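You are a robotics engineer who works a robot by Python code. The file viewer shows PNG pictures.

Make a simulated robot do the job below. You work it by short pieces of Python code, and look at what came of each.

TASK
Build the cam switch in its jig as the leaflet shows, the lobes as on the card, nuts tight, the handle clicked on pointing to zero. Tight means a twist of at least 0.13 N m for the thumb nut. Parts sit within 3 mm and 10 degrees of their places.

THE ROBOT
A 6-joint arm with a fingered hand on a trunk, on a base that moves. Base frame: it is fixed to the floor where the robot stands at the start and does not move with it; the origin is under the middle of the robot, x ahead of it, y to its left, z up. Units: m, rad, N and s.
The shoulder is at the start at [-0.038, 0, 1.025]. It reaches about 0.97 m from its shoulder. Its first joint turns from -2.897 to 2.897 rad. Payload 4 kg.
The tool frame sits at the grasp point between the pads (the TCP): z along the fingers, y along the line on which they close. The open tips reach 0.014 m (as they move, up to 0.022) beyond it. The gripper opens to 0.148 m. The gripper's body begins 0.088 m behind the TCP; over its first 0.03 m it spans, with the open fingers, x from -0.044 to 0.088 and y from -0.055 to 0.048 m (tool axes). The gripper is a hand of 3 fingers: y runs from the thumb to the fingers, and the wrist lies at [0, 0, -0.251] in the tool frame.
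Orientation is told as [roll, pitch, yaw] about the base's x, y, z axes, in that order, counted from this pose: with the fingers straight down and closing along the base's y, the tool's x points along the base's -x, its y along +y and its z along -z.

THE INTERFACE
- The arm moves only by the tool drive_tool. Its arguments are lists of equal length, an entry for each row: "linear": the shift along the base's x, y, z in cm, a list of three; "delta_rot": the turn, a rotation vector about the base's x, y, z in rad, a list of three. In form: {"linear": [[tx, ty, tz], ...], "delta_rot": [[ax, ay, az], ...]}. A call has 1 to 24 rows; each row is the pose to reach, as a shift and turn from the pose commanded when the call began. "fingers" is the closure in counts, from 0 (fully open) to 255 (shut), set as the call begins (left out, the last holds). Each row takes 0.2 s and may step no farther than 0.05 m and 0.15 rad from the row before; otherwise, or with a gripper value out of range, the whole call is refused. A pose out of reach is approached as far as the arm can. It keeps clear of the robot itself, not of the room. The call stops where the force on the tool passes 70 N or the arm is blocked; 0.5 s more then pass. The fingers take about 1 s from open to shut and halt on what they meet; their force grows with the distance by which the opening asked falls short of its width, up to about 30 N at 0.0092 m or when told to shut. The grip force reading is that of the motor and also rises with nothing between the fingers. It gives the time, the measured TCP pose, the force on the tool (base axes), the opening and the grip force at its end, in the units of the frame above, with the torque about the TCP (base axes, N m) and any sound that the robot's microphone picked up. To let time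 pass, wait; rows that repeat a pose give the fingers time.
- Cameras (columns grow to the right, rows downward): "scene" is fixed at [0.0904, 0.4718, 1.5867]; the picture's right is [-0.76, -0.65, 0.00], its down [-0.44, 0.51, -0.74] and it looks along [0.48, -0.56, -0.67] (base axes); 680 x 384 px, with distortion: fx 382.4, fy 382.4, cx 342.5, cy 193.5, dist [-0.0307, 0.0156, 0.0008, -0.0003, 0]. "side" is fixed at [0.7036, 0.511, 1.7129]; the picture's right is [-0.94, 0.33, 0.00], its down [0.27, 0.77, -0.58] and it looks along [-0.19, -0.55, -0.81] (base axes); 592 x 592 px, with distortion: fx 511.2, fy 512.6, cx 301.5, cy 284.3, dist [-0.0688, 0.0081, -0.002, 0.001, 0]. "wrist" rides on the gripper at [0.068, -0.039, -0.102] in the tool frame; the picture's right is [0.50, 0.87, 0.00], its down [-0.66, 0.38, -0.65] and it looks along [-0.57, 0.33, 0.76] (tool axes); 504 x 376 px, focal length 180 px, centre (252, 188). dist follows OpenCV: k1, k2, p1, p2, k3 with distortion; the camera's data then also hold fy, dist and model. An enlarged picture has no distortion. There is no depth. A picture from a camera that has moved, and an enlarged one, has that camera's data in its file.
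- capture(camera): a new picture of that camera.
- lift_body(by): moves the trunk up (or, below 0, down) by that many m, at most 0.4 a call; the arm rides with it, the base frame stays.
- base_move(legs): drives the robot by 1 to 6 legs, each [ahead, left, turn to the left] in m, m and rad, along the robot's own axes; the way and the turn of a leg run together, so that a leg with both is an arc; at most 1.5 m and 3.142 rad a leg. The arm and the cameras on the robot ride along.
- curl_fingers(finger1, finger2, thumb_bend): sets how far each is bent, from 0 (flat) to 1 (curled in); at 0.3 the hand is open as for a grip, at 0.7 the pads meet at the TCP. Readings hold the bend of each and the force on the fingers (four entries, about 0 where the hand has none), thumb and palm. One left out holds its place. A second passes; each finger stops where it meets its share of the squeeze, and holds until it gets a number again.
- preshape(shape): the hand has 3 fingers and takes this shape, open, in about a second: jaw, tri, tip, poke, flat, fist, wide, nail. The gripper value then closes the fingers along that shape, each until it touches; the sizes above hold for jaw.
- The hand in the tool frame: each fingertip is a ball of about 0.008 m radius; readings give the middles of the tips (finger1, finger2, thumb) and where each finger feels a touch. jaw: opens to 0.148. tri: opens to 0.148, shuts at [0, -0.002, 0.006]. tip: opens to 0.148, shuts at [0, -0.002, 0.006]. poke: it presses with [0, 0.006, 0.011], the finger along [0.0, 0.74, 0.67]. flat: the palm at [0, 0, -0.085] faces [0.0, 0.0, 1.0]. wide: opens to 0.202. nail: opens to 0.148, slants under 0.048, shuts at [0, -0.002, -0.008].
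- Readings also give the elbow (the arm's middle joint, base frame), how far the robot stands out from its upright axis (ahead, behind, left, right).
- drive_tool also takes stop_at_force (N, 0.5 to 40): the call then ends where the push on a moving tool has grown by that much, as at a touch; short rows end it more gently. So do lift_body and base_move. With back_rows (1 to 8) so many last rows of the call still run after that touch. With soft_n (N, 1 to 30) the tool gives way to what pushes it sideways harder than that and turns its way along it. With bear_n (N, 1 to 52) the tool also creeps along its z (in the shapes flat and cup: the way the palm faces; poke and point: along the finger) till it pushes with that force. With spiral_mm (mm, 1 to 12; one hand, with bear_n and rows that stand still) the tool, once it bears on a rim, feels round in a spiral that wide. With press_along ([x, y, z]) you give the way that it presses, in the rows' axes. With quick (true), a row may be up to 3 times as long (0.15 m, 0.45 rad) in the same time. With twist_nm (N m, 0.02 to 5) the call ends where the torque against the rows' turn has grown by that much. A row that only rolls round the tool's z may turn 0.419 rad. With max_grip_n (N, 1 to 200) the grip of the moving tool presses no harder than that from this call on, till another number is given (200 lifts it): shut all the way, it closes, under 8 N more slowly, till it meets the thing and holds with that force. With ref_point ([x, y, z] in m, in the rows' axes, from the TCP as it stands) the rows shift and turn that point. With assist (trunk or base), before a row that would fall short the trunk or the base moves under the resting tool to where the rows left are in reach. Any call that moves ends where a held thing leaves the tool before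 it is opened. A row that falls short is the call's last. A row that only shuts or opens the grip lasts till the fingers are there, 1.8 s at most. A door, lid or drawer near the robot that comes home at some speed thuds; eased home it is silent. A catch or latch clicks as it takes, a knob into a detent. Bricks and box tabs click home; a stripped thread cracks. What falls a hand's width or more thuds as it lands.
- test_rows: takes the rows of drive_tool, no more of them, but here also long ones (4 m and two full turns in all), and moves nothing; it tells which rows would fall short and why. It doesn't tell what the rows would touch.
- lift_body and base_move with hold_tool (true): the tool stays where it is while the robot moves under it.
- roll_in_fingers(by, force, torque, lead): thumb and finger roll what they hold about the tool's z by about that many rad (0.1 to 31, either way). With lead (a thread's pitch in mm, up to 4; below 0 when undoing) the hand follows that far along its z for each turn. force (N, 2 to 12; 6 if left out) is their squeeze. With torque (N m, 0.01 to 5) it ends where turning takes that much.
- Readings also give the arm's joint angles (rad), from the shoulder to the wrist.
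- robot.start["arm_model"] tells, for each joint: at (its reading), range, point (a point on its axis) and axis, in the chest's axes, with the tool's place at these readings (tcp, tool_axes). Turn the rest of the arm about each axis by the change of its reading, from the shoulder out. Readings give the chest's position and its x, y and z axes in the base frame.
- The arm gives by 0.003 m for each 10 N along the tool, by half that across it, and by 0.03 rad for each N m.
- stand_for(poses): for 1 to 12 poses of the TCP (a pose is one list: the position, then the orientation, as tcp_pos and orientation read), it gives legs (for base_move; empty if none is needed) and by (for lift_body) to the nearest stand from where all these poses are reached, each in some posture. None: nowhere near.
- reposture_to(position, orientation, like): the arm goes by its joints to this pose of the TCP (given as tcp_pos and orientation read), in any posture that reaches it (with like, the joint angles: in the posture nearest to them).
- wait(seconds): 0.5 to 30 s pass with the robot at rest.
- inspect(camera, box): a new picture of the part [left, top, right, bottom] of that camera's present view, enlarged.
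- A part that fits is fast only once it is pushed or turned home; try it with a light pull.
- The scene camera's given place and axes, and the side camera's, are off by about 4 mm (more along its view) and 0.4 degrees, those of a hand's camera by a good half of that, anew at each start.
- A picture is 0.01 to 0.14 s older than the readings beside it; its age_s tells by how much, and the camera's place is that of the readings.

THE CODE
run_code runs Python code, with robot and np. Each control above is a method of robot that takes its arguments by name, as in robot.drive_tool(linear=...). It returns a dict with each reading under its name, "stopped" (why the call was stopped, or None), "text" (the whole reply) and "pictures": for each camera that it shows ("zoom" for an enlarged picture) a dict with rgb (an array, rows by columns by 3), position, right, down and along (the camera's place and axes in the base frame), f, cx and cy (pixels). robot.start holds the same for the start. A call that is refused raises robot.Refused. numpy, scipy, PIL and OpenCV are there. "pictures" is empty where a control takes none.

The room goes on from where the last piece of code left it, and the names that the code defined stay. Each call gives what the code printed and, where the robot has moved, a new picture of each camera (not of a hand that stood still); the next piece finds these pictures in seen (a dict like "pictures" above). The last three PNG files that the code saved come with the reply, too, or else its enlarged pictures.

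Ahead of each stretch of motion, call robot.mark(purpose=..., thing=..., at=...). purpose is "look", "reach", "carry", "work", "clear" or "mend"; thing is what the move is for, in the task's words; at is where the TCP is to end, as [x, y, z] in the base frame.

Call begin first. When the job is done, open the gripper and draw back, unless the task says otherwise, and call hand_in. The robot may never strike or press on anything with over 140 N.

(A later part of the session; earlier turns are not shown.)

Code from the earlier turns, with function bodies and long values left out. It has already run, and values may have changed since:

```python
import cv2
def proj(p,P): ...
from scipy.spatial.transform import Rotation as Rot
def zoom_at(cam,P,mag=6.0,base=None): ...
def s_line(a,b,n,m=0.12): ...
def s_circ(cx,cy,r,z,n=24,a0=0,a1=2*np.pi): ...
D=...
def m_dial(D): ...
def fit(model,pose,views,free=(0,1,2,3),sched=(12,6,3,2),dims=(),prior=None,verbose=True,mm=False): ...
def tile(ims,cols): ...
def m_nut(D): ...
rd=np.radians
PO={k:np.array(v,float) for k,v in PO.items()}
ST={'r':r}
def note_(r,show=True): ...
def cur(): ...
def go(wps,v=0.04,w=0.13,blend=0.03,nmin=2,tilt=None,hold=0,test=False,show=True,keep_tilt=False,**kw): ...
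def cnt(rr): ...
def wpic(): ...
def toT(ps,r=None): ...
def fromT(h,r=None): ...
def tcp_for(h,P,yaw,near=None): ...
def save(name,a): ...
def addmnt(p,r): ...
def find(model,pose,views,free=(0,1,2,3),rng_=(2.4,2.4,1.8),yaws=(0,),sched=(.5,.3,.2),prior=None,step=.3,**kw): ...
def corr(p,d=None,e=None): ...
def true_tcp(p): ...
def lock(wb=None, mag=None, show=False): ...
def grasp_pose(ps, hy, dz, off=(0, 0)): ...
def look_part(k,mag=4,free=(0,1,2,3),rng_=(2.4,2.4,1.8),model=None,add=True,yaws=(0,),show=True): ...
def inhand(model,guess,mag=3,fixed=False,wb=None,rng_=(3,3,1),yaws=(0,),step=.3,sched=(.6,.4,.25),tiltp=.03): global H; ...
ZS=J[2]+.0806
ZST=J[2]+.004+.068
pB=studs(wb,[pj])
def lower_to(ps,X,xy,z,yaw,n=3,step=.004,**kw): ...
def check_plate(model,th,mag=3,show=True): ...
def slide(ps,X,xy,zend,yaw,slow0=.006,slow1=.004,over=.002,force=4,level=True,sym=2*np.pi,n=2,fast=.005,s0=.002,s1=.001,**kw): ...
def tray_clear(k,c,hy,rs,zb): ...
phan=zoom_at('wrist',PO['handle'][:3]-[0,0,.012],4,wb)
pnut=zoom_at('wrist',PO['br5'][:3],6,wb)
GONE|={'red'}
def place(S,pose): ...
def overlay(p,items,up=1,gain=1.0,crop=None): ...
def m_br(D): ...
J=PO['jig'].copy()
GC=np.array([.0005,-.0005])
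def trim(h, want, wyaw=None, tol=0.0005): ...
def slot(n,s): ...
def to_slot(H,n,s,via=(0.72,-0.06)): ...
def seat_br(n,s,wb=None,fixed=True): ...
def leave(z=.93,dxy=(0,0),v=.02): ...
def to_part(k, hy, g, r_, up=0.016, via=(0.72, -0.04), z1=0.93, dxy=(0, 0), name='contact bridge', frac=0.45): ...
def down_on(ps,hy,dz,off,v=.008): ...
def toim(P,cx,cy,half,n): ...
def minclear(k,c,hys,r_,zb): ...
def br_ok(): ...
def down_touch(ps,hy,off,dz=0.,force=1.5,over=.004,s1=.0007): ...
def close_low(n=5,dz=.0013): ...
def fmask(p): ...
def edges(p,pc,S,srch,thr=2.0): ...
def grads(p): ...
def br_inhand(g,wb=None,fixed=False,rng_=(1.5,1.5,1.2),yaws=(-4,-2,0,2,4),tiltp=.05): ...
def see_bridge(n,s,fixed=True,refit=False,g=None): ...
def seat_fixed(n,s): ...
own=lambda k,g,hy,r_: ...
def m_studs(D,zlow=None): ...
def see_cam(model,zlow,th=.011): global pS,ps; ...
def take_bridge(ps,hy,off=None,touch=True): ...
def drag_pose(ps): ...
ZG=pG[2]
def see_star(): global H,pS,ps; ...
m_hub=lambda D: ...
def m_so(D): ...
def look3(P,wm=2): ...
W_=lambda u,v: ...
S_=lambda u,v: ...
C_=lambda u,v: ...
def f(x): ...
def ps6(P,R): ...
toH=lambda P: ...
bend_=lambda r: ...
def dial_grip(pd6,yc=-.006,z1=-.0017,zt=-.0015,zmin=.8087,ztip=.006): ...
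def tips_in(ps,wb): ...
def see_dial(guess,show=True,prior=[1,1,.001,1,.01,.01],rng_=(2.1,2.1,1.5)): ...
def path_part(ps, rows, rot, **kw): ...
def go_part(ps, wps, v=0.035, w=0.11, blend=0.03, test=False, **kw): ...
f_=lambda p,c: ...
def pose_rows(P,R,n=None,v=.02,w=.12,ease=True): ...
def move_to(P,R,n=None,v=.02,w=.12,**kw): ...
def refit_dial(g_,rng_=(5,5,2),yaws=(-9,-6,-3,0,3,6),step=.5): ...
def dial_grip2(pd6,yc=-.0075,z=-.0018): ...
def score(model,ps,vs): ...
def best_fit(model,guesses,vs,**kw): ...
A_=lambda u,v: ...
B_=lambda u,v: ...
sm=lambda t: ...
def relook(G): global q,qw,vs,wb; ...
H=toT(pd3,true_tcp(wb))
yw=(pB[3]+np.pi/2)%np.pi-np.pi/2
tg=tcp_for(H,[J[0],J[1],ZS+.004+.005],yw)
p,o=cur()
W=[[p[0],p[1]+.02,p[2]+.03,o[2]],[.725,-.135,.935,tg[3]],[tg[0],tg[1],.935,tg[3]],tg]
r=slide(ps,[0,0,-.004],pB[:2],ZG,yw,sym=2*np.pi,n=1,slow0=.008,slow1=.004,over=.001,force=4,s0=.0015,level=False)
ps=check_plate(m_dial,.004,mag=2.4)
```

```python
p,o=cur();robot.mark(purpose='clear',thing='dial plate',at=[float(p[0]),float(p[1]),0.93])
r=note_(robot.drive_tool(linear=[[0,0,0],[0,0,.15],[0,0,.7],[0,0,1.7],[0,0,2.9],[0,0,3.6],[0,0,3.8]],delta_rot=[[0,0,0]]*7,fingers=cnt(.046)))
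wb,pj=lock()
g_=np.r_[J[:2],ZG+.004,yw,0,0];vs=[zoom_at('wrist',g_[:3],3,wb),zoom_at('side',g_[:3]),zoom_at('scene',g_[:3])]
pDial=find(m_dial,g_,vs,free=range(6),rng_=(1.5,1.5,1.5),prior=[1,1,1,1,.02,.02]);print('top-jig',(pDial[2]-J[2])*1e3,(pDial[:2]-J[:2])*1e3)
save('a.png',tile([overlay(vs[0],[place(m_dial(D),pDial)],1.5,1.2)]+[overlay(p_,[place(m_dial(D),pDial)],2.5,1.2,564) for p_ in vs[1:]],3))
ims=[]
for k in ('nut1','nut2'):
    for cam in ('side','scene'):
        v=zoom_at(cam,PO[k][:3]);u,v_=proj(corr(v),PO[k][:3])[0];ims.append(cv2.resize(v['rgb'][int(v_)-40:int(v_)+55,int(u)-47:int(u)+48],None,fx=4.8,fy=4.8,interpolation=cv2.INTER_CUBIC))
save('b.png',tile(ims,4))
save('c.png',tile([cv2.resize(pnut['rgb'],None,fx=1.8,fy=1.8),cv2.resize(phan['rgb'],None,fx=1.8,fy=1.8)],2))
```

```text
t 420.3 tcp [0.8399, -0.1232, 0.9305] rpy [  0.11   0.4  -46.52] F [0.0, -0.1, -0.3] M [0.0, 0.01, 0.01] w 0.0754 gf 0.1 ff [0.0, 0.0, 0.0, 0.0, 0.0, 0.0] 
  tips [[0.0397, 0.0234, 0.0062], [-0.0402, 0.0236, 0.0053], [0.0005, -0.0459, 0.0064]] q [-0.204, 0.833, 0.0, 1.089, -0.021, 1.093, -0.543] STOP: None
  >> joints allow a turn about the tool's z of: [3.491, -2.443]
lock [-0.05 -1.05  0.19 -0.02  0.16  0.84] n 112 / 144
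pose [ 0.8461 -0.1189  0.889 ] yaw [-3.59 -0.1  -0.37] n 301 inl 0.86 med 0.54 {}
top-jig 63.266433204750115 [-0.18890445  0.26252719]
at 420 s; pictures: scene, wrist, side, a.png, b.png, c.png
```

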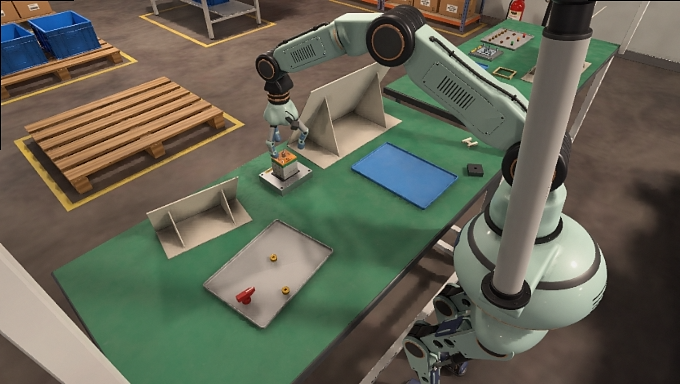

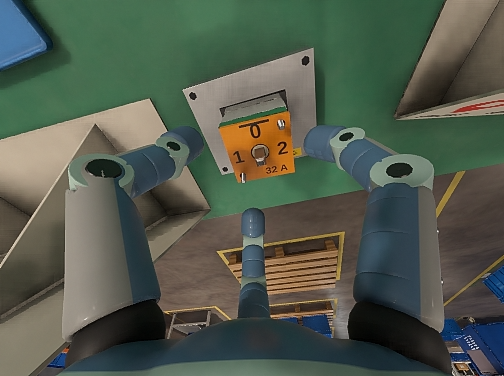

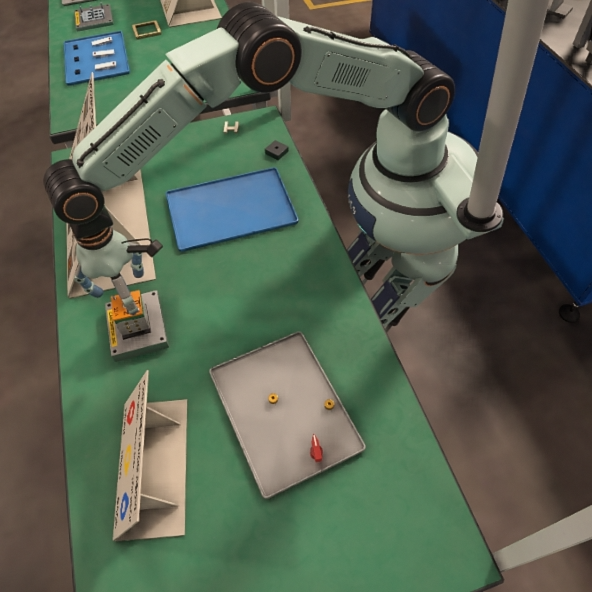

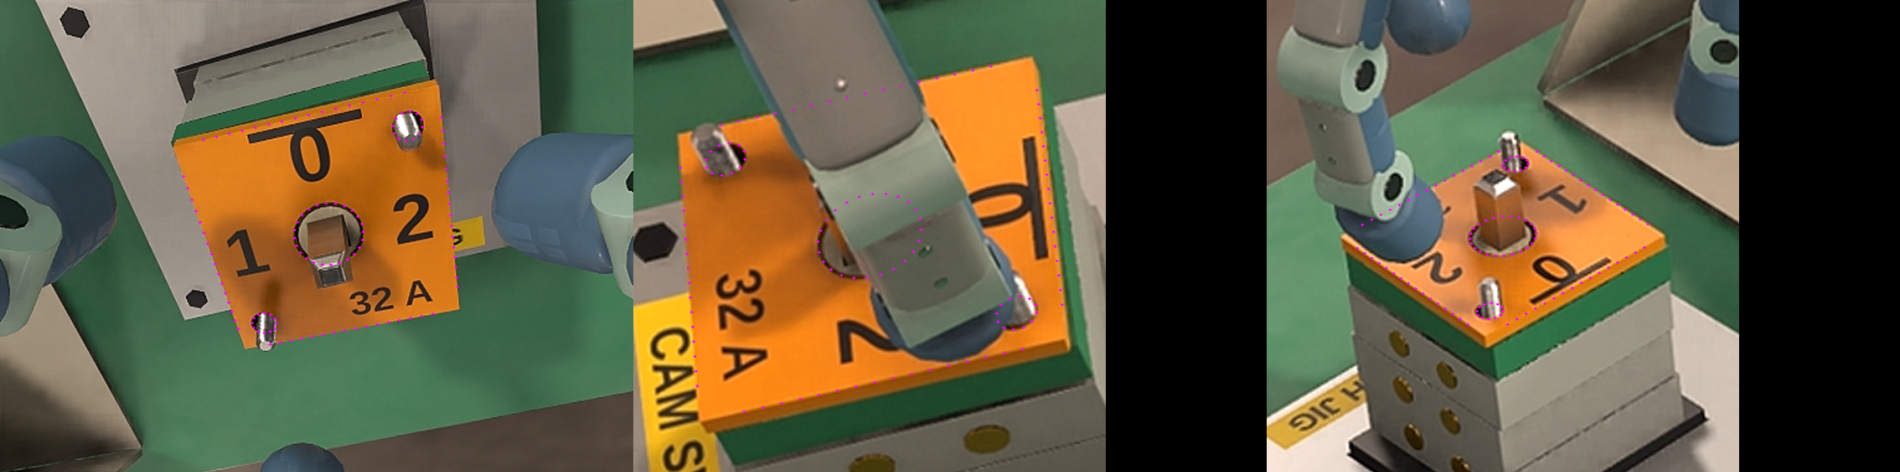

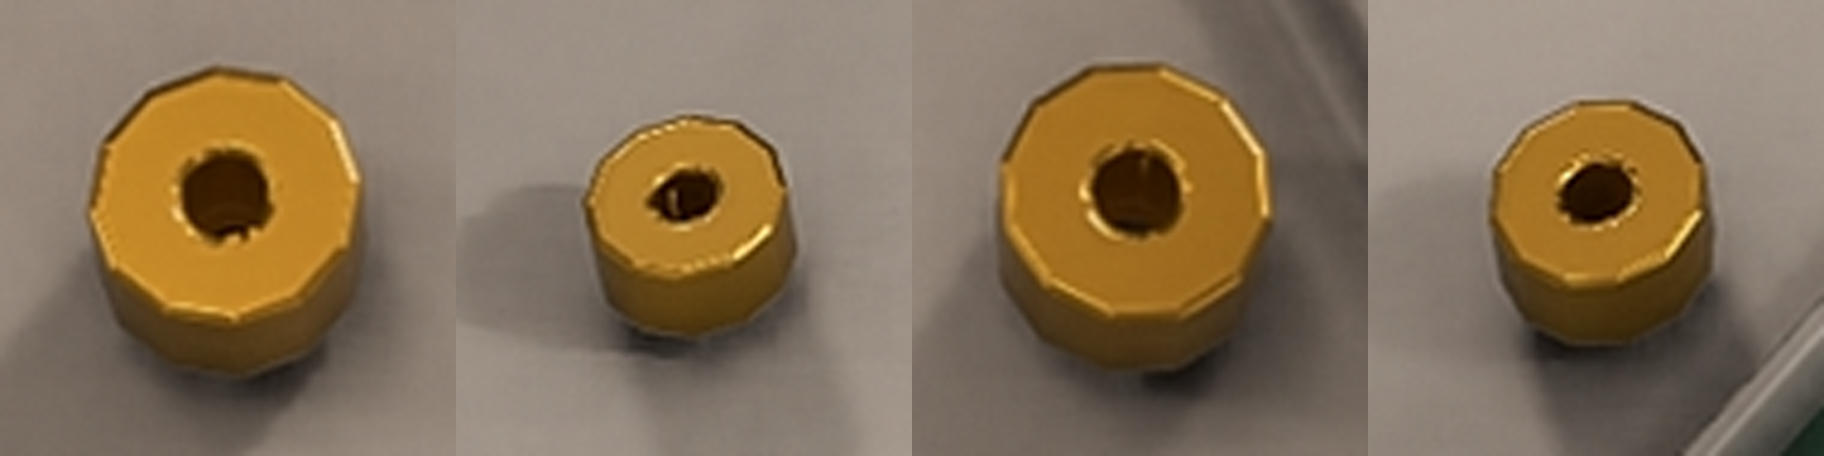

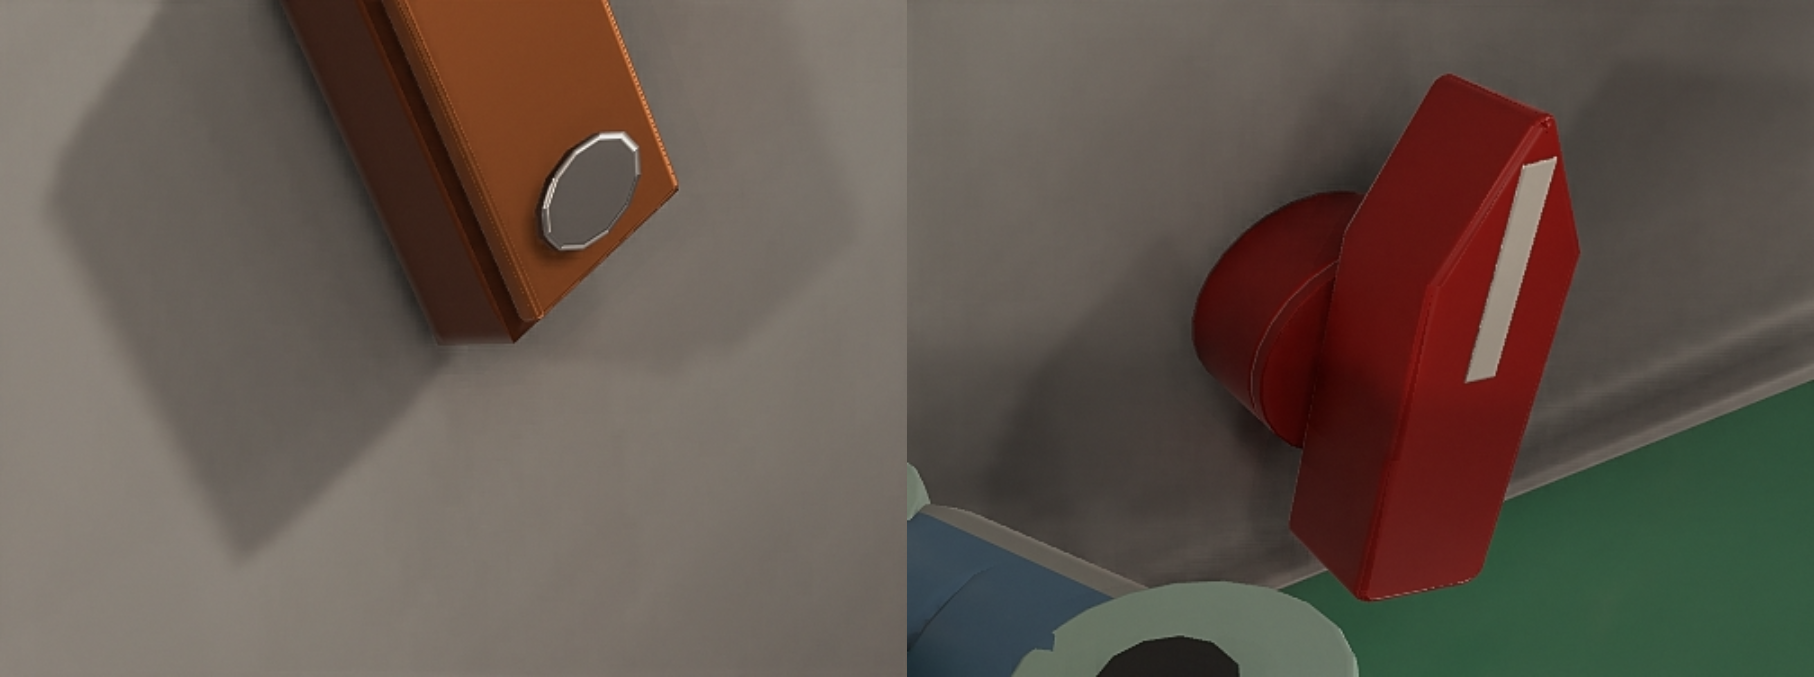

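```python
ZDL=pDial[2]
# stud tips, measured now in three views
def m_tip(D): return np.vstack([s_circ(0,0,.0015,0,12),s_circ(0,0,.0025,-.0012,16)])
STUD={}
for k,sg in (('A',1),('B',-1)):
    STUD[k]=np.r_[pB[:2]+Rot.from_euler('z',yw).apply([.021*sg,-.021*sg,0])[:2],ZST,0]
print(STUD)
hy=rd(-76.6);pn=PO['nut1'];g=grasp_pose(pn,hy,.003,GC);print(g,tray_clear('nut1',g[:2],hy,[.023]*3,.8133))
p,o=cur();robot.mark(purpose='reach',thing='thumb nut',at=[float(x) for x in g[:3]])
r=go([[p[0]-.02,p[1],.94,o[2]],[.72,-.04,.935,o[2]+(hy-o[2])*.5],[g[0],g[1],g[2]+.05,hy],[g[0],g[1],g[2]+.018,hy]],v=.045,w=.145,blend=[.01,.1,.025],fingers=cnt(.0225))
pn1,v=look_part('nut1',mag=5,free=(0,1,2))
```

```text
{'A': array([ 0.86679366, -0.14079572,  0.89769478,  0.        ]), 'B': array([ 0.82595754, -0.09766324,  0.89769478,  0.        ])}
[ 0.62845804  0.12754313  0.81928709 -1.33692221] [(np.float64(62.6), 'rim'), (np.float64(55.1), 'rim'), (np.float64(64.5), 'rim')]
t 423.0 tcp [0.6261, 0.1294, 0.8379] rpy [  0.11  -0.23 -76.6 ] F [-0.2, 0.4, 0.1] M [-0.02, 0.0, 0.04] w 0.0284 gf 0.0 ff [0.0, 0.0, 0.0, 0.0, 0.0, 0.0] 
  tips [[0.019, 0.0105, 0.0054], [-0.0202, 0.0107, 0.0064], [-0.0004, -0.0221, 0.0063]] q [-0.733, 0.812, 0.0, 1.52, -0.141, 0.716, 0.606] STOP: None
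  >> joints allow a turn about the tool's z of: [2.269, -3.491]
pose [0.6263 0.1259 0.8155] yaw [-0.04] n 51 inl 0.78 med 0.86 {}
nut1 seen - stored mm [-1.75 -1.02 -0.75] tcp(pic) [0.6271 0.1279 0.8369]
at 423 s; pictures: scene, wrist, side, a.png
```

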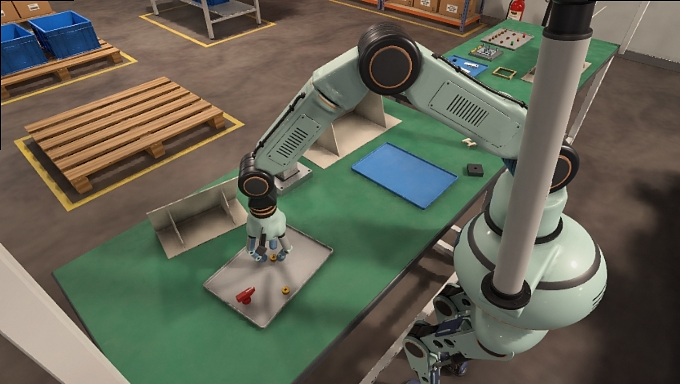

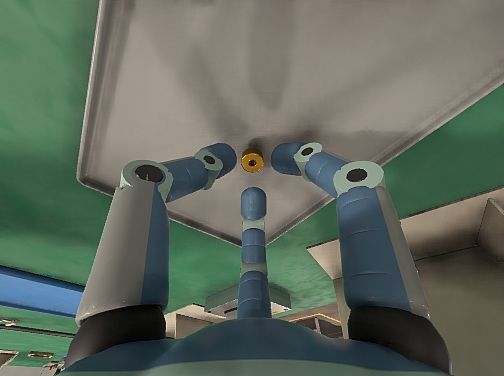

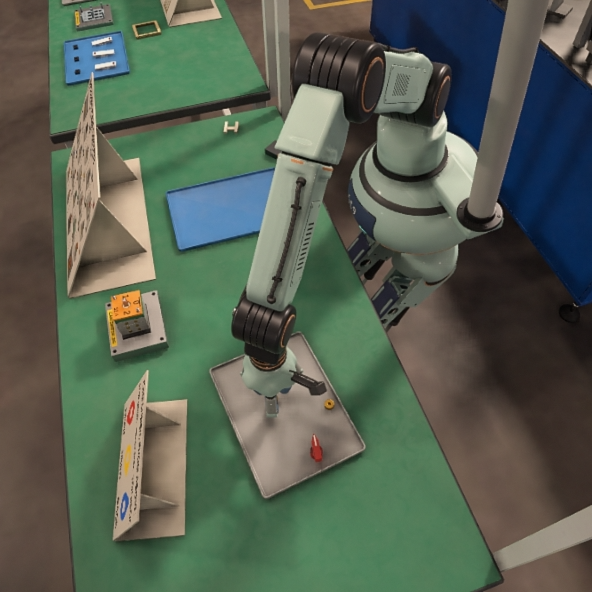

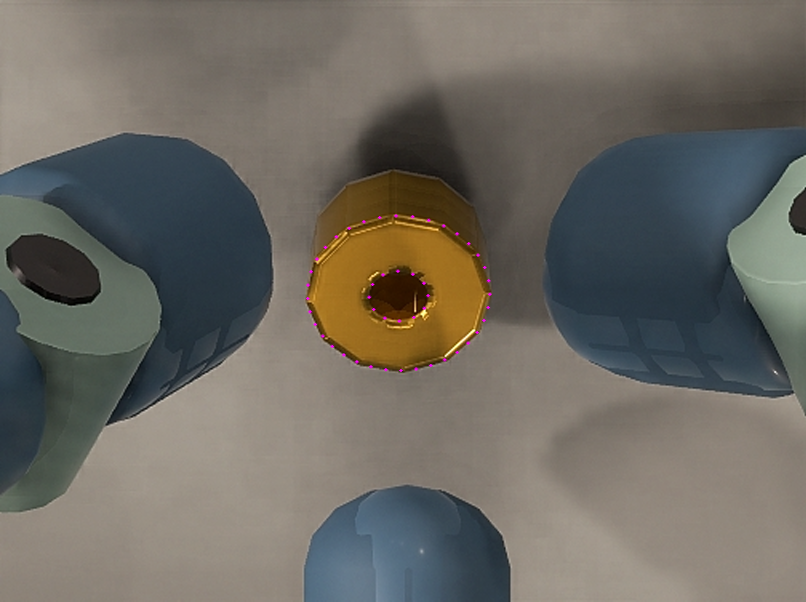

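```python
r=down_on(pn1,hy,.0028,GC,v=.007)
wb=wpic();addmnt(wb,ST['r']);ps,vs=inhand(m_nut,pn1,5,wb=wb,rng_=(2.4,2.4,1.5),tiltp=.01)
save('a.png',overlay(vs[0],[place(m_nut(D),ps)],2,1.3))
```

```text
t 424.0 tcp [0.6282, 0.1268, 0.8193] rpy [  0.11  -0.23 -76.6 ] F [0.8, 0.0, 3.5] M [-0.03, -0.01, -0.02] w 0.0284 gf 0.1 ff [0.0, 1.1, 0.0, 0.0, 0.5, 0.1] 
  tips [[0.019, 0.0105, 0.0054], [-0.0202, 0.0107, 0.0064], [-0.0004, -0.0221, 0.0063]] q [-0.728, 0.843, 0.0, 1.518, -0.145, 0.686, 0.606] STOP: None
  >> touch: [-, [-0.0196, 0.0094, 0.0153], [0.0015, -0.0234, 0.0148]] | joints allow a turn about the tool's z of: [2.269, -3.491]
pose [0.6281 0.1269 0.8165] yaw [ 8.44 -0.58 -0.2 ] n 53 inl 0.77 med 0.82 {}
in hand mm [-0.27 -1.26 -3.87] [-5.20e-01 -5.00e-02  8.52e+01]
at 424 s; pictures: scene, wrist, side, a.png
```

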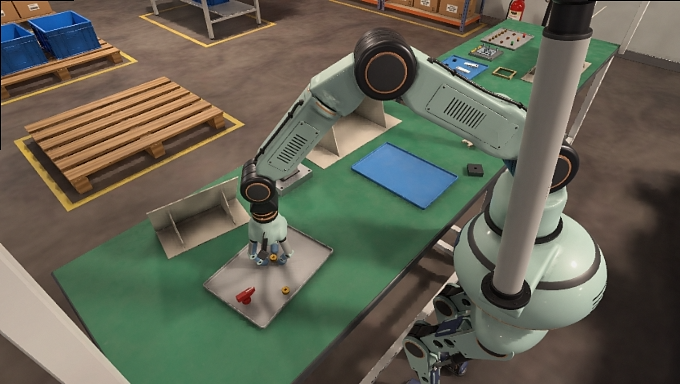

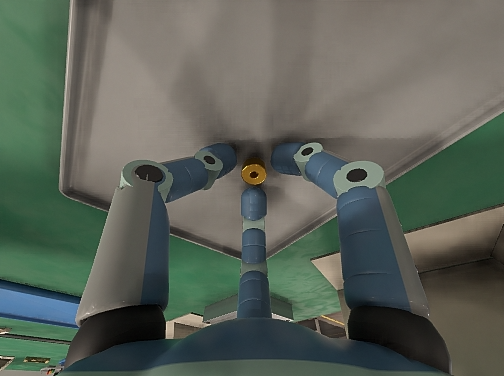

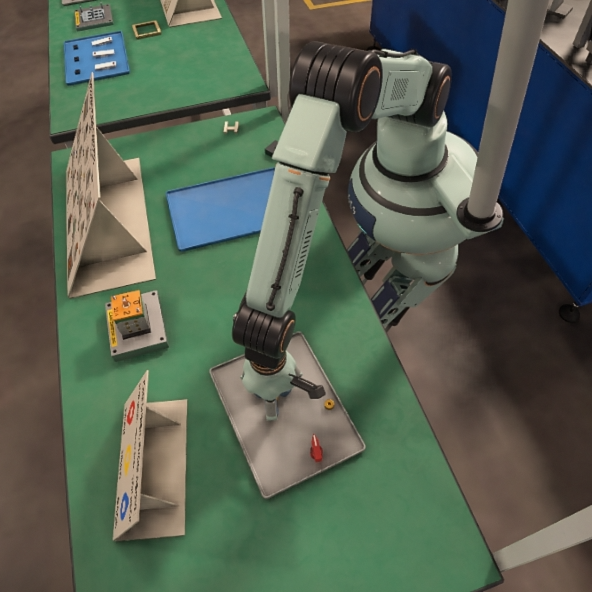

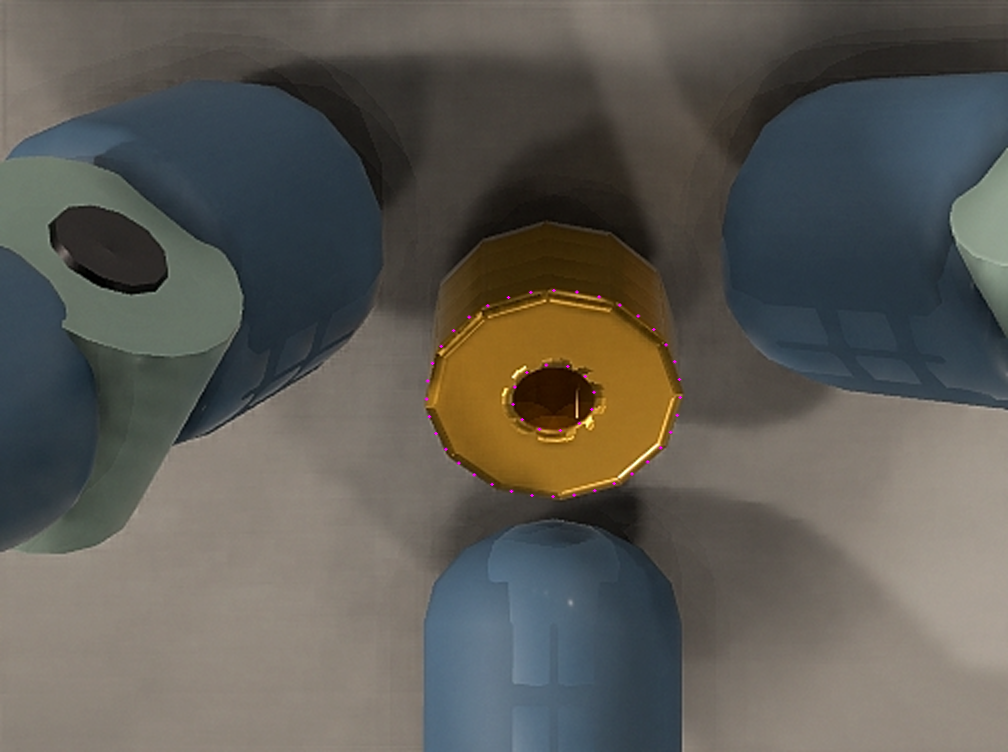

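```python
D['nR']=.009;D['nk']=.009;D['nc']=.0005
def m_nut12(D):
    P=lambda r,z:[[r*np.cos(i*np.pi/6),r*np.sin(i*np.pi/6),z] for i in range(13)]
    A=P(D['nR'],-D['nc']);return np.vstack([s_line(A[i],A[i+1],4,.2) for i in range(12)])
r=note_(robot.drive_tool(linear=[[0,0,.1]]*4,delta_rot=[[0,0,0]]*4,fingers=255,max_grip_n=6))
robot.mark(purpose='carry',thing='thumb nut',at=[float(STUD['A'][0]),float(STUD['A'][1]),0.912])
r=note_(robot.drive_tool(linear=[[0,0,.3],[0,0,.9],[0,0,1.6],[0,0,2.0]],delta_rot=[[0,0,0]]*4))
wb=wpic();g_=fromT(H,true_tcp(wb));ps,vs=inhand(m_nut,g_,6,wb=wb,rng_=(2.4,2.4,1.5),tiltp=.03)
save('a.png',overlay(vs[0],[place(m_nut(D),ps)],2,1.3))
```

```text
t 425.3 tcp [0.6279, 0.1269, 0.8193] rpy [ 6.00e-02 -2.30e-01 -7.66e+01] F [-1.2, 0.0, 0.1] M [0.0, 0.03, 0.02] w 0.0131 gf 5.6 ff [5.1, 4.8, 0.0, 0.0, 5.9, 0.1] 
  tips [[0.0142, 0.0078, 0.0063], [-0.0121, 0.0063, 0.0058], [-0.0004, -0.0143, 0.0063]] q [-0.728, 0.843, 0.0, 1.518, -0.145, 0.686, 0.606] STOP: None
  >> mean force: [0.09, -0.25, 0.76] | touch: [[0.0084, 0.004, 0.0061], [-0.0086, 0.0039, 0.0063], [-0.0001, -0.0072, 0.0059]] | joints allow a turn about the tool's z of: [2.269, -3.491]
t 426.5 tcp [0.6268, 0.1257, 0.8391] rpy [  0.11  -0.17 -76.6 ] F [-1.5, 0.4, 0.1] M [-0.01, -0.01, -0.02] w 0.0132 gf 6.1 ff [5.1, 4.8, 0.0, 0.0, 5.6, 0.1] 
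  tips [[0.0142, 0.0078, 0.0063], [-0.0121, 0.0063, 0.0058], [-0.0004, -0.0143, 0.0063]] q [-0.731, 0.801, 0.0, 1.531, -0.14, 0.716, 0.602] STOP: None
  >> touch: [[0.0091, 0.0039, 0.0061], [-0.0084, 0.0048, 0.0062], [0.0003, -0.0081, 0.005]] | joints allow a turn about the tool's z of: [2.269, -3.491]
pose [0.6276 0.1265 0.8369] yaw [8.41 0.42 2.41] n 45 inl 0.73 med 0.92 {}
in hand mm [ 0.25 -0.43 -3.74] [ 0.89  2.46 85.07]
at 427 s; pictures: scene, wrist, side, a.png
```

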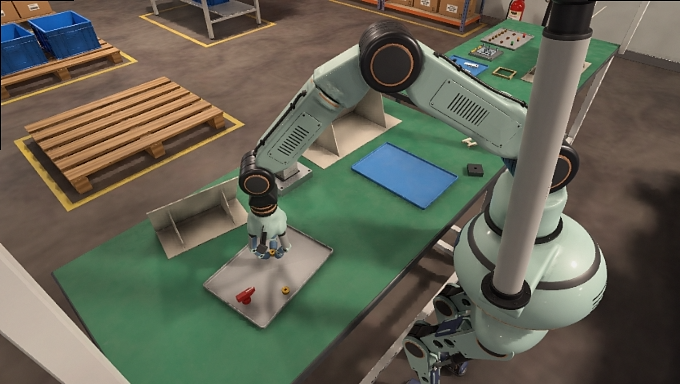

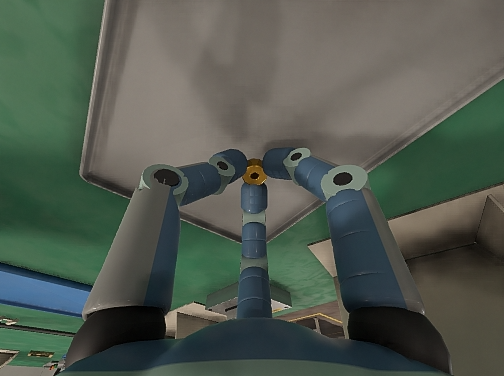

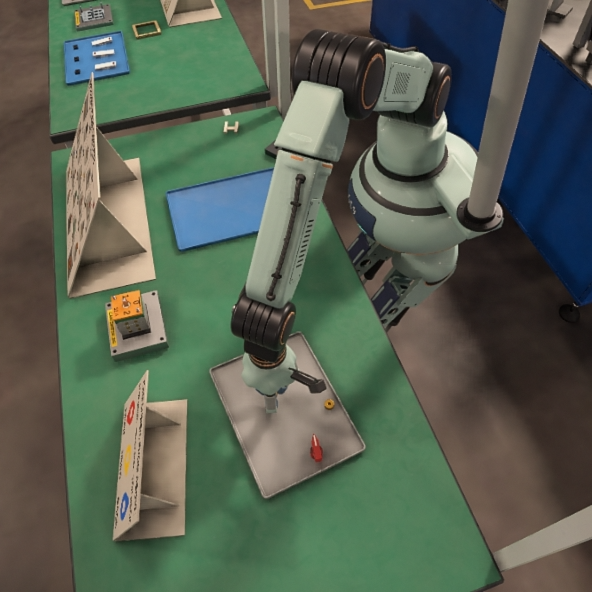

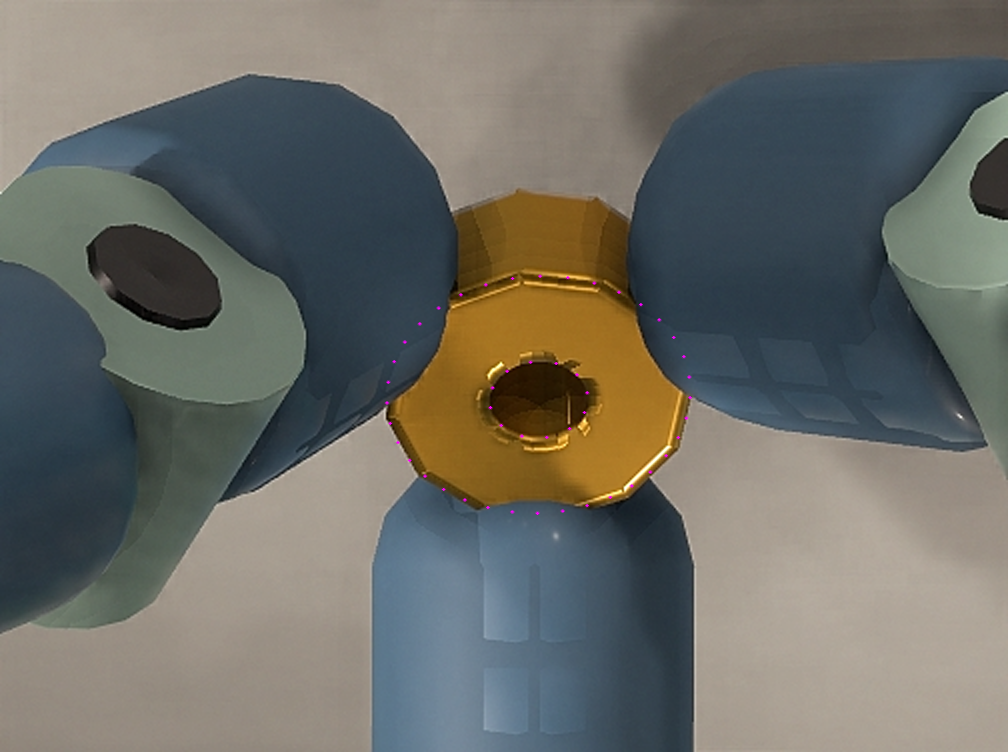

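```python
GONE.add('nut1');HN=.012
sA=STUD['A'];hy=rd(-76.6)
def nut_target(s,hy,zb): return np.r_[np.r_[s[:2],zb+HN]-Rot.from_euler('z',hy).apply(H[0]),hy]
tg=nut_target(sA,hy,ZST+.005);p,o=cur();print(tg)
r=go([[p[0],p[1],p[2]+.04,hy],[.72,-.04,.938,hy],[tg[0],tg[1],.938,hy],tg],v=.04,blend=[.03,.1,.01])
def m_stud(D): return np.vstack([s_circ(0,0,.0015,0,12)])
def see_nut(s,show=True):
    global ps,H,wb,vs
    wb,pj=lock();g_=fromT(H,true_tcp(wb))
    vs=[zoom_at('wrist',g_[:3]-[0,0,.008],5,wb),zoom_at('side',g_[:3]),zoom_at('scene',g_[:3])]
    ps=find(m_nut,g_,vs[:1],free=(0,1,2,4,5),rng_=(1.5,1.5,1.2),prior=[1,1,.0005,1,.015,.015]);H=toT(ps,true_tcp(wb));print('in hand',(H[0]*1e3).round(2))
    print('nut top - stud tip',((ps[:3]-s[:3])*1e3).round(2),'top over dial',((ps[2]-ZDL)*1e3).round(2))
    S=[place(m_nut(D),ps),place(np.vstack([s_circ(0,0,.0015,0,12),s_circ(0,0,.0025,-.001,16),s_circ(0,0,.0025,ZDL-ZST,16)]),s)]
    if show: save('a.png',tile([overlay(vs[0],S,1.5,1.3)]+[overlay(p_,S,4,1.3,564) for p_ in vs[1:]],3))
see_nut(sA)
```

```text
[ 0.86715161 -0.14045852  0.91843768 -1.33692221]
t 429.6 tcp [0.8685, -0.1392, 0.9187] rpy [ -0.29   0.4  -76.6 ] F [0.2, -0.6, 0.2] M [-0.01, -0.04, 0.0] w 0.013 gf 6.4 ff [4.8, 4.9, 0.0, 0.0, 5.6, 0.1] 
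  tips [[0.0142, 0.0078, 0.0063], [-0.0121, 0.0063, 0.0058], [-0.0004, -0.0143, 0.0063]] q [-0.171, 0.927, 0.0, 0.93, -0.017, 1.155, -0.054] STOP: None
  >> touch: [[0.0087, 0.0029, 0.0061], [-0.0075, 0.0043, 0.0058], [0.0001, -0.0077, 0.0064]] | joints allow a turn about the tool's z of: [2.967, -2.967]
lock [ 1.68  0.67  1.11 -0.04 -0.01 -0.42] n 89 / 144
pose [ 0.8687 -0.1403  0.9148] yaw [8.56 0.43 3.32] n 43 inl 0.74 med 1.14 {}
in hand [ 0.58 -0.36 -4.55]
nut top - stud tip [ 1.86  0.52 17.13] top over dial 25.86
at 430 s; pictures: scene, wrist, side, a.png
```

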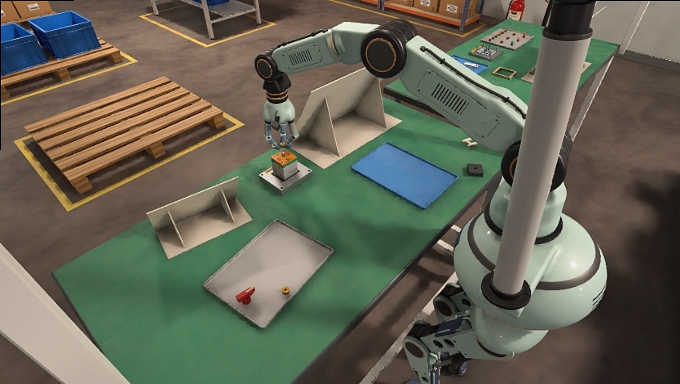

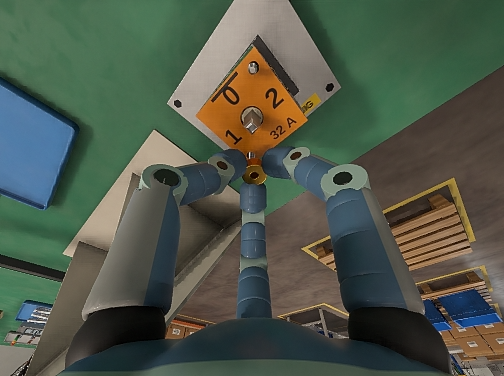

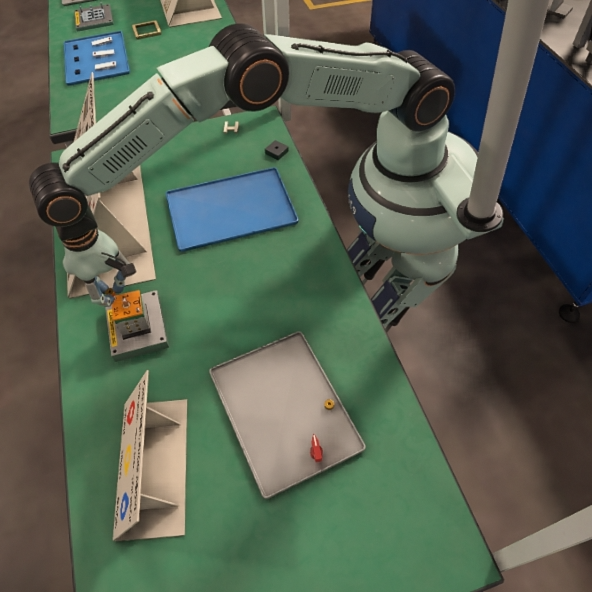

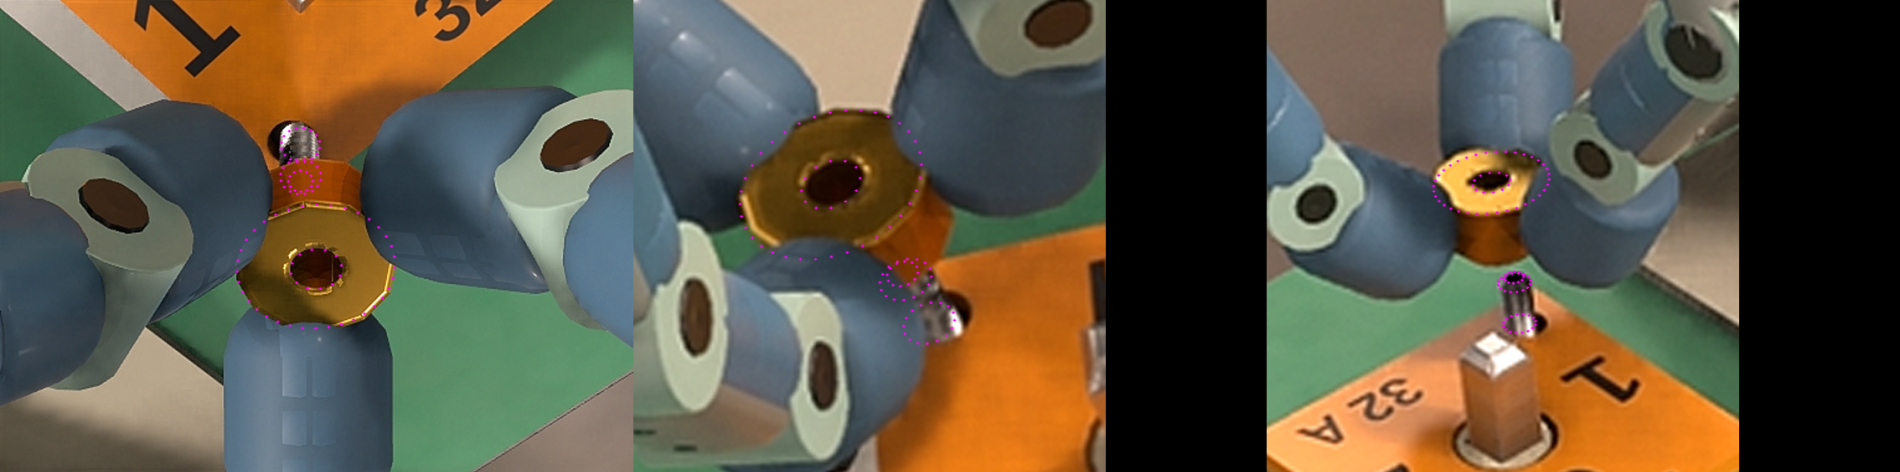

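```python
def m_nut12(D):
    A=[[D['nR']*np.cos(i*np.pi/6),D['nR']*np.sin(i*np.pi/6),-D['nc']] for i in range(13)]
    return np.vstack([s_line(A[i],A[i+1],4,.2) for i in range(12)]+[s_circ(0,0,D['nh'],-.0004,16)])
g_=ps.copy();g_[4:]=0
R_=[]
for y0 in (0,7.5,15,22.5):
    g_[3]=rd(y0);q=find(m_nut12,g_,vs,free=range(6),rng_=(.9,.9,.9),sched=(.5,.3,.2),prior=[1,1,1,1,.03,.03],verbose=False);R_.append((score(m_nut12,q,vs),q))
q=max(R_,key=lambda t:t[0])[1];print([t[0] for t in R_])
q,d_=fit(m_nut12,q,vs,free=range(6),sched=(.3,.2),mm=True,dims=('nR','nh'),prior=[1,1,1,1,.03,.03])
print('nut top - stud tip',((q[:3]-sA[:3])*1e3).round(2),(toT(q,true_tcp(wb))[0]*1e3).round(2))
def m_st(D): return np.vstack([s_circ(0,0,.0015,0,12),s_circ(0,0,.0025,-.0012,16)])
S=[place(m_nut12(d_),q),place(m_st(D),sA)]
f2=lambda p_,P,n,up:(lambda u,v:cv2.resize(overlay(p_,S,1,1.3)[int(v)-n:int(v)+n,int(u)-n:int(u)+n],None,fx=up,fy=up,interpolation=cv2.INTER_CUBIC))(*proj(corr(p_),P)[0])
save('a.png',tile([overlay(vs[0],S,2,1.3)[100:700,250:800]]+[overlay(p_,S,6,1.3,640) for p_ in vs[1:]],3))
```

```text
[np.int64(129), np.int64(113), np.int64(120), np.int64(125)]
pose [ 0.8681 -0.1398  0.9161] yaw [-7.77  0.02  1.08] n 163 inl 0.85 med 0.78 {'nR': np.float64(0.00903), 'nh': np.float64(0.00282)}
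nut top - stud tip [ 1.32  1.04 18.45] [-0.06 -0.77 -3.24]
at 430 s; pictures: a.png
```

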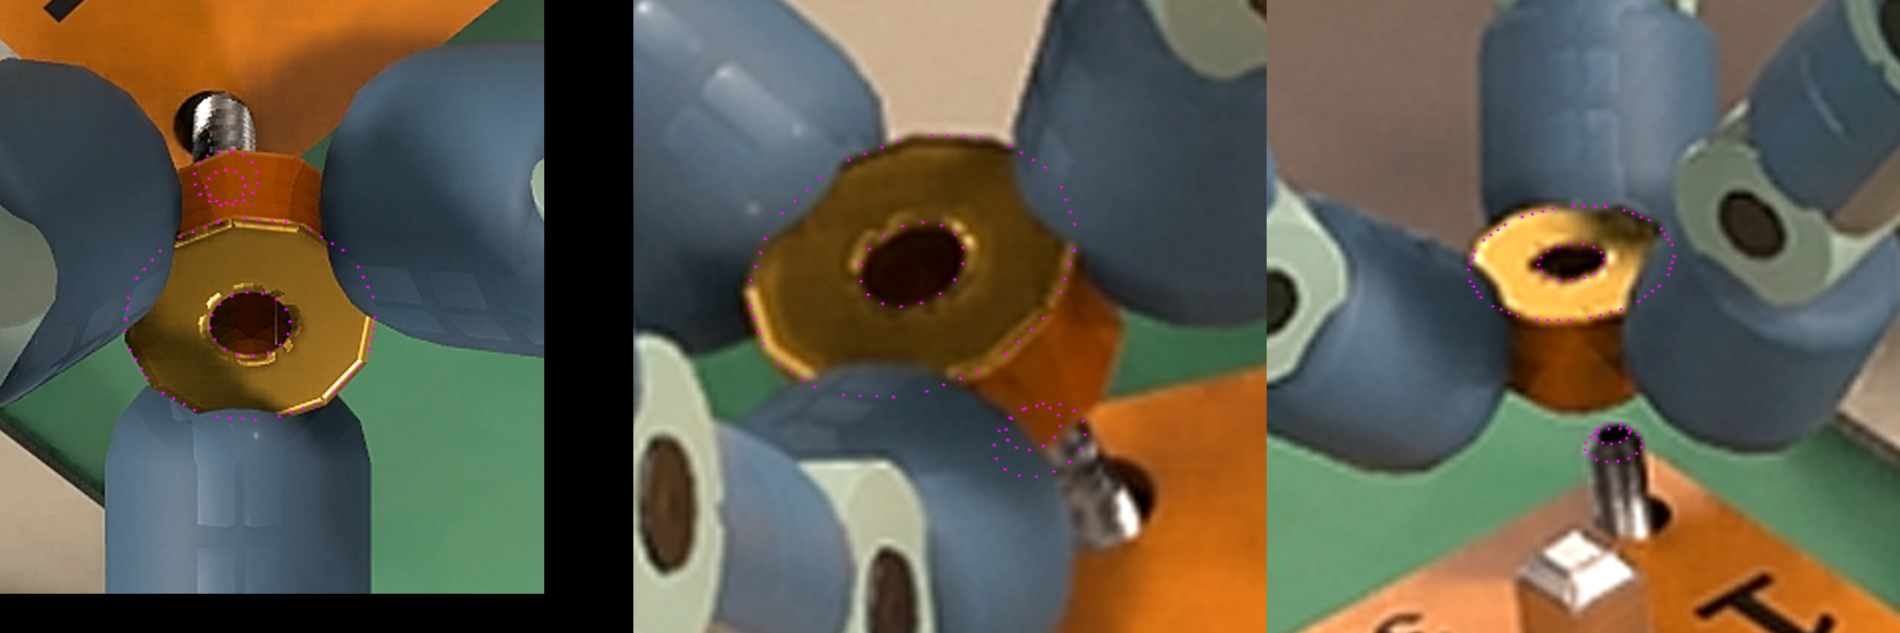

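```python
H=toT(q,true_tcp(wb));d=sA[:2]-q[:2]
zs=[.001,.003,.0045,.0055,.0063,.007,.0077,.0084,.0091,.0098,.0105,.0112]
r=note_(robot.drive_tool(linear=[[d[0]*100*min(1,(i+1)/2),d[1]*100*min(1,(i+1)/2),-z*100] for i,z in enumerate(zs)],delta_rot=[[0,0,0]]*len(zs),stop_at_force=2.5))
def see_nut(s,show=True,guess=None,yaws=(0,7.5,15,22.5)):
    global ps,H,wb,vs
    wb,pj=lock();g_=fromT(H,true_tcp(wb)) if guess is None else np.array(guess,float);g_[4:]=0
    vs=[zoom_at('wrist',g_[:3]-[0,0,.008],5,wb),zoom_at('side',g_[:3]),zoom_at('scene',g_[:3])]
    q=find(m_nut,g_,vs,free=(0,1,2),rng_=(1.5,1.5,2.4),verbose=False);R_=[]
    for y0 in yaws:
        q[3]=rd(y0);q2=fit(m_nut12,q,vs,free=range(6),sched=(.5,.3,.2),mm=True,prior=[1,1,1,1,.03,.03],verbose=False);R_.append((score(m_nut12,q2,vs),q2))
    sc,ps=max(R_,key=lambda t:t[0]);H=toT(ps,true_tcp(wb))
    print('score',sc,'in hand',(H[0]*1e3).round(2),'nut top - stud tip',((ps[:3]-s[:3])*1e3).round(2),'top over dial',((ps[2]-ZDL)*1e3).round(2),'yaw mod 30',(np.degrees(ps[3])%30).round(1),'tilt',np.degrees(ps[4:]).round(1))
    S=[place(m_nut12(D),ps)]
    if show: save('a.png',tile([overlay(vs[0],S,2,1.3)[60:700,200:840]]+[overlay(p_,S,5,1.3,640) for p_ in vs[1:]],3))
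    return ps
see_nut(sA);
```

```text
t 432.4 tcp [0.8664, -0.141, 0.906] rpy [ -0.17   0.29 -76.6 ] F [-0.2, 0.7, -0.5] M [0.0, 0.04, 0.0] w 0.0129 gf 6.3 ff [5.1, 4.3, 0.0, 0.0, 6.1, 0.1] 
  tips [[0.013, 0.0072, 0.0056], [-0.0121, 0.0063, 0.0058], [-0.0004, -0.0143, 0.0063]] q [-0.169, 0.935, 0.0, 0.949, -0.019, 1.129, -0.054] STOP: None
  >> touch: [[0.0095, 0.0023, 0.0056], [-0.0073, 0.0046, 0.0062], [0.0001, -0.0074, 0.0062]] | joints allow a turn about the tool's z of: [2.967, -2.967]
lock [ 0.23  0.82  0.55 -0.06  0.04  0.13] n 87 / 144
score 131 in hand [-0.2  -0.94 -3.15] nut top - stud tip [-0.2   0.07  6.76] top over dial 15.49 yaw mod 30 23.7 tilt [-1.4  1.2]
at 432 s; pictures: scene, wrist, side, a.png
```

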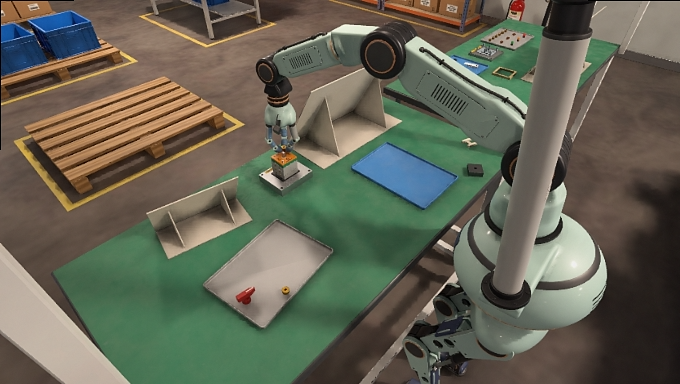

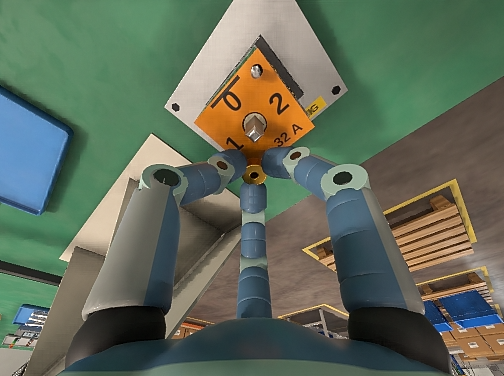

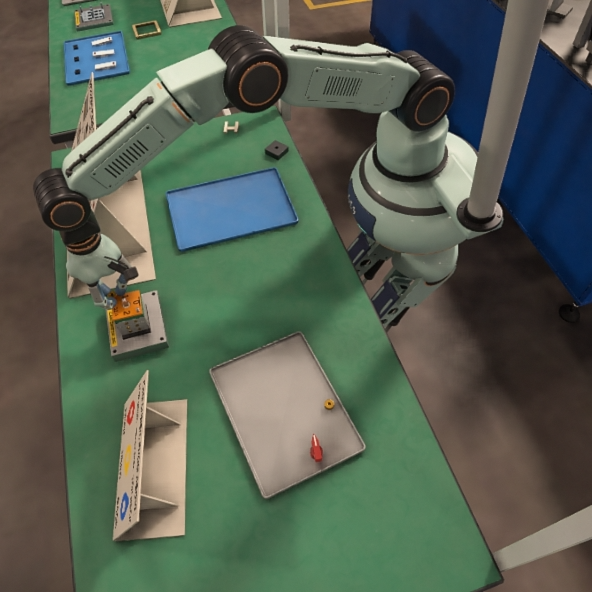

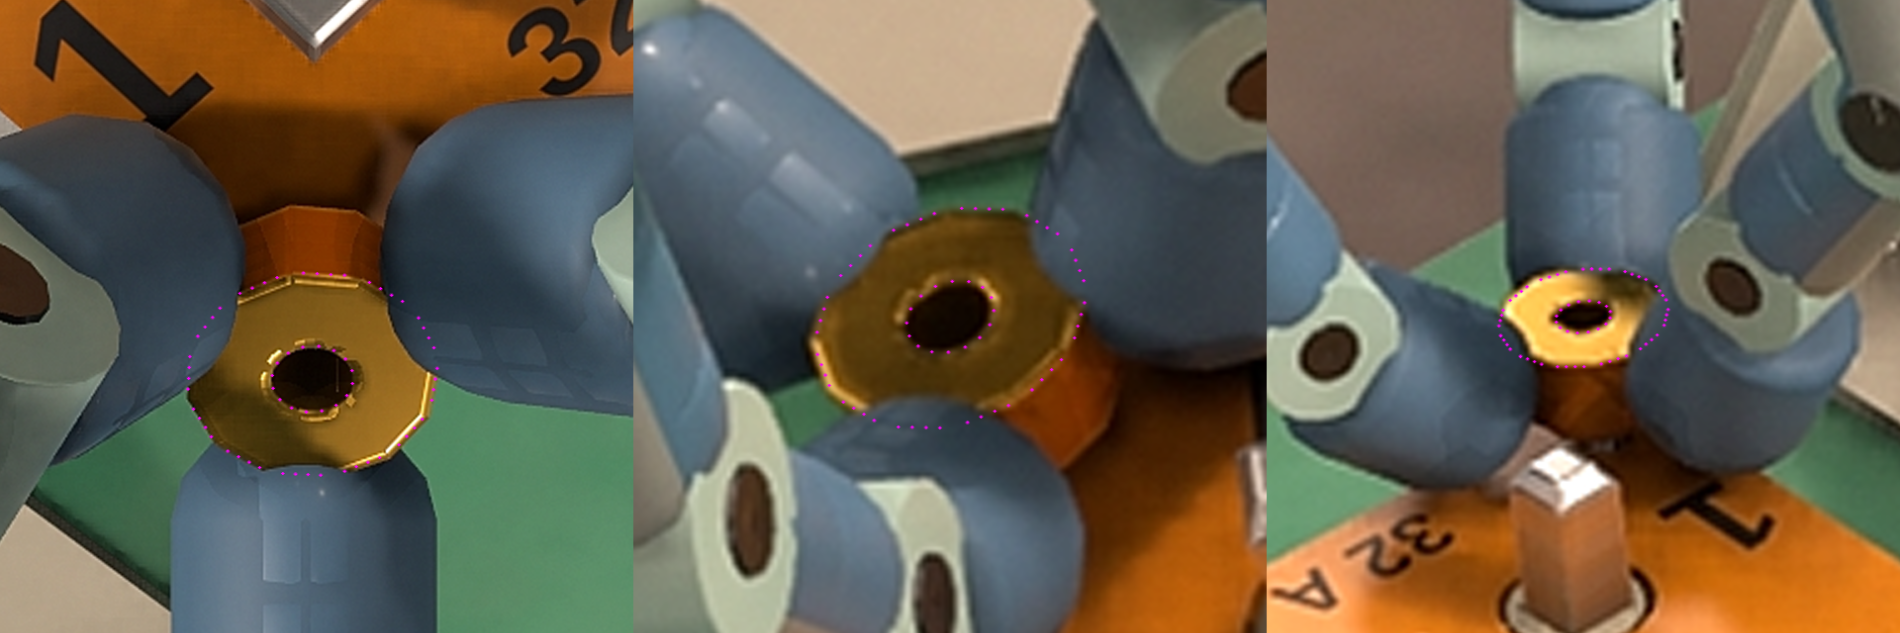

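```python
zs=np.arange(1,9)*.0005
r=note_(robot.drive_tool(linear=[[0,0,-z*100] for z in zs],delta_rot=[[0,0,0]]*len(zs),stop_at_force=2))
see_nut(sA);
```

```text
t 434.1 tcp [0.8662, -0.141, 0.9057] rpy [ -0.11   0.29 -76.49] F [-0.6, 0.4, 0.2] M [-0.02, -0.02, 0.0] w 0.0129 gf 6.3 ff [5.1, 4.6, 0.0, 0.0, 5.6, 0.0] 
  tips [[0.013, 0.0072, 0.0056], [-0.0121, 0.0063, 0.0058], [-0.0004, -0.0143, 0.0063]] q [-0.169, 0.935, 0.0, 0.951, -0.019, 1.127, -0.054] STOP: stopped in row 6: the force on the tool changed by as much as was asked; the commanded pose now lies on the row's line, as far along as the tool got
  >> touch: [[0.0094, 0.0038, 0.0048], [-0.0069, 0.0041, 0.0061], [-0.0002, -0.0083, 0.0063]] | joints allow a turn about the tool's z of: [2.967, -2.967] | stopped in row 6: the force on the tool changed by as much as was asked; the commanded pose now lies on the row's line, as far along as the tool got
lock [ 0.22  0.77  0.51 -0.05  0.08  0.11] n 85 / 144
score 127 in hand [-0.08 -0.71 -2.91] nut top - stud tip [-0.17  0.06  6.7 ] top over dial 15.44 yaw mod 30 24.2 tilt [-1.   0.8]
at 434 s; pictures: scene, wrist, side, a.png
```

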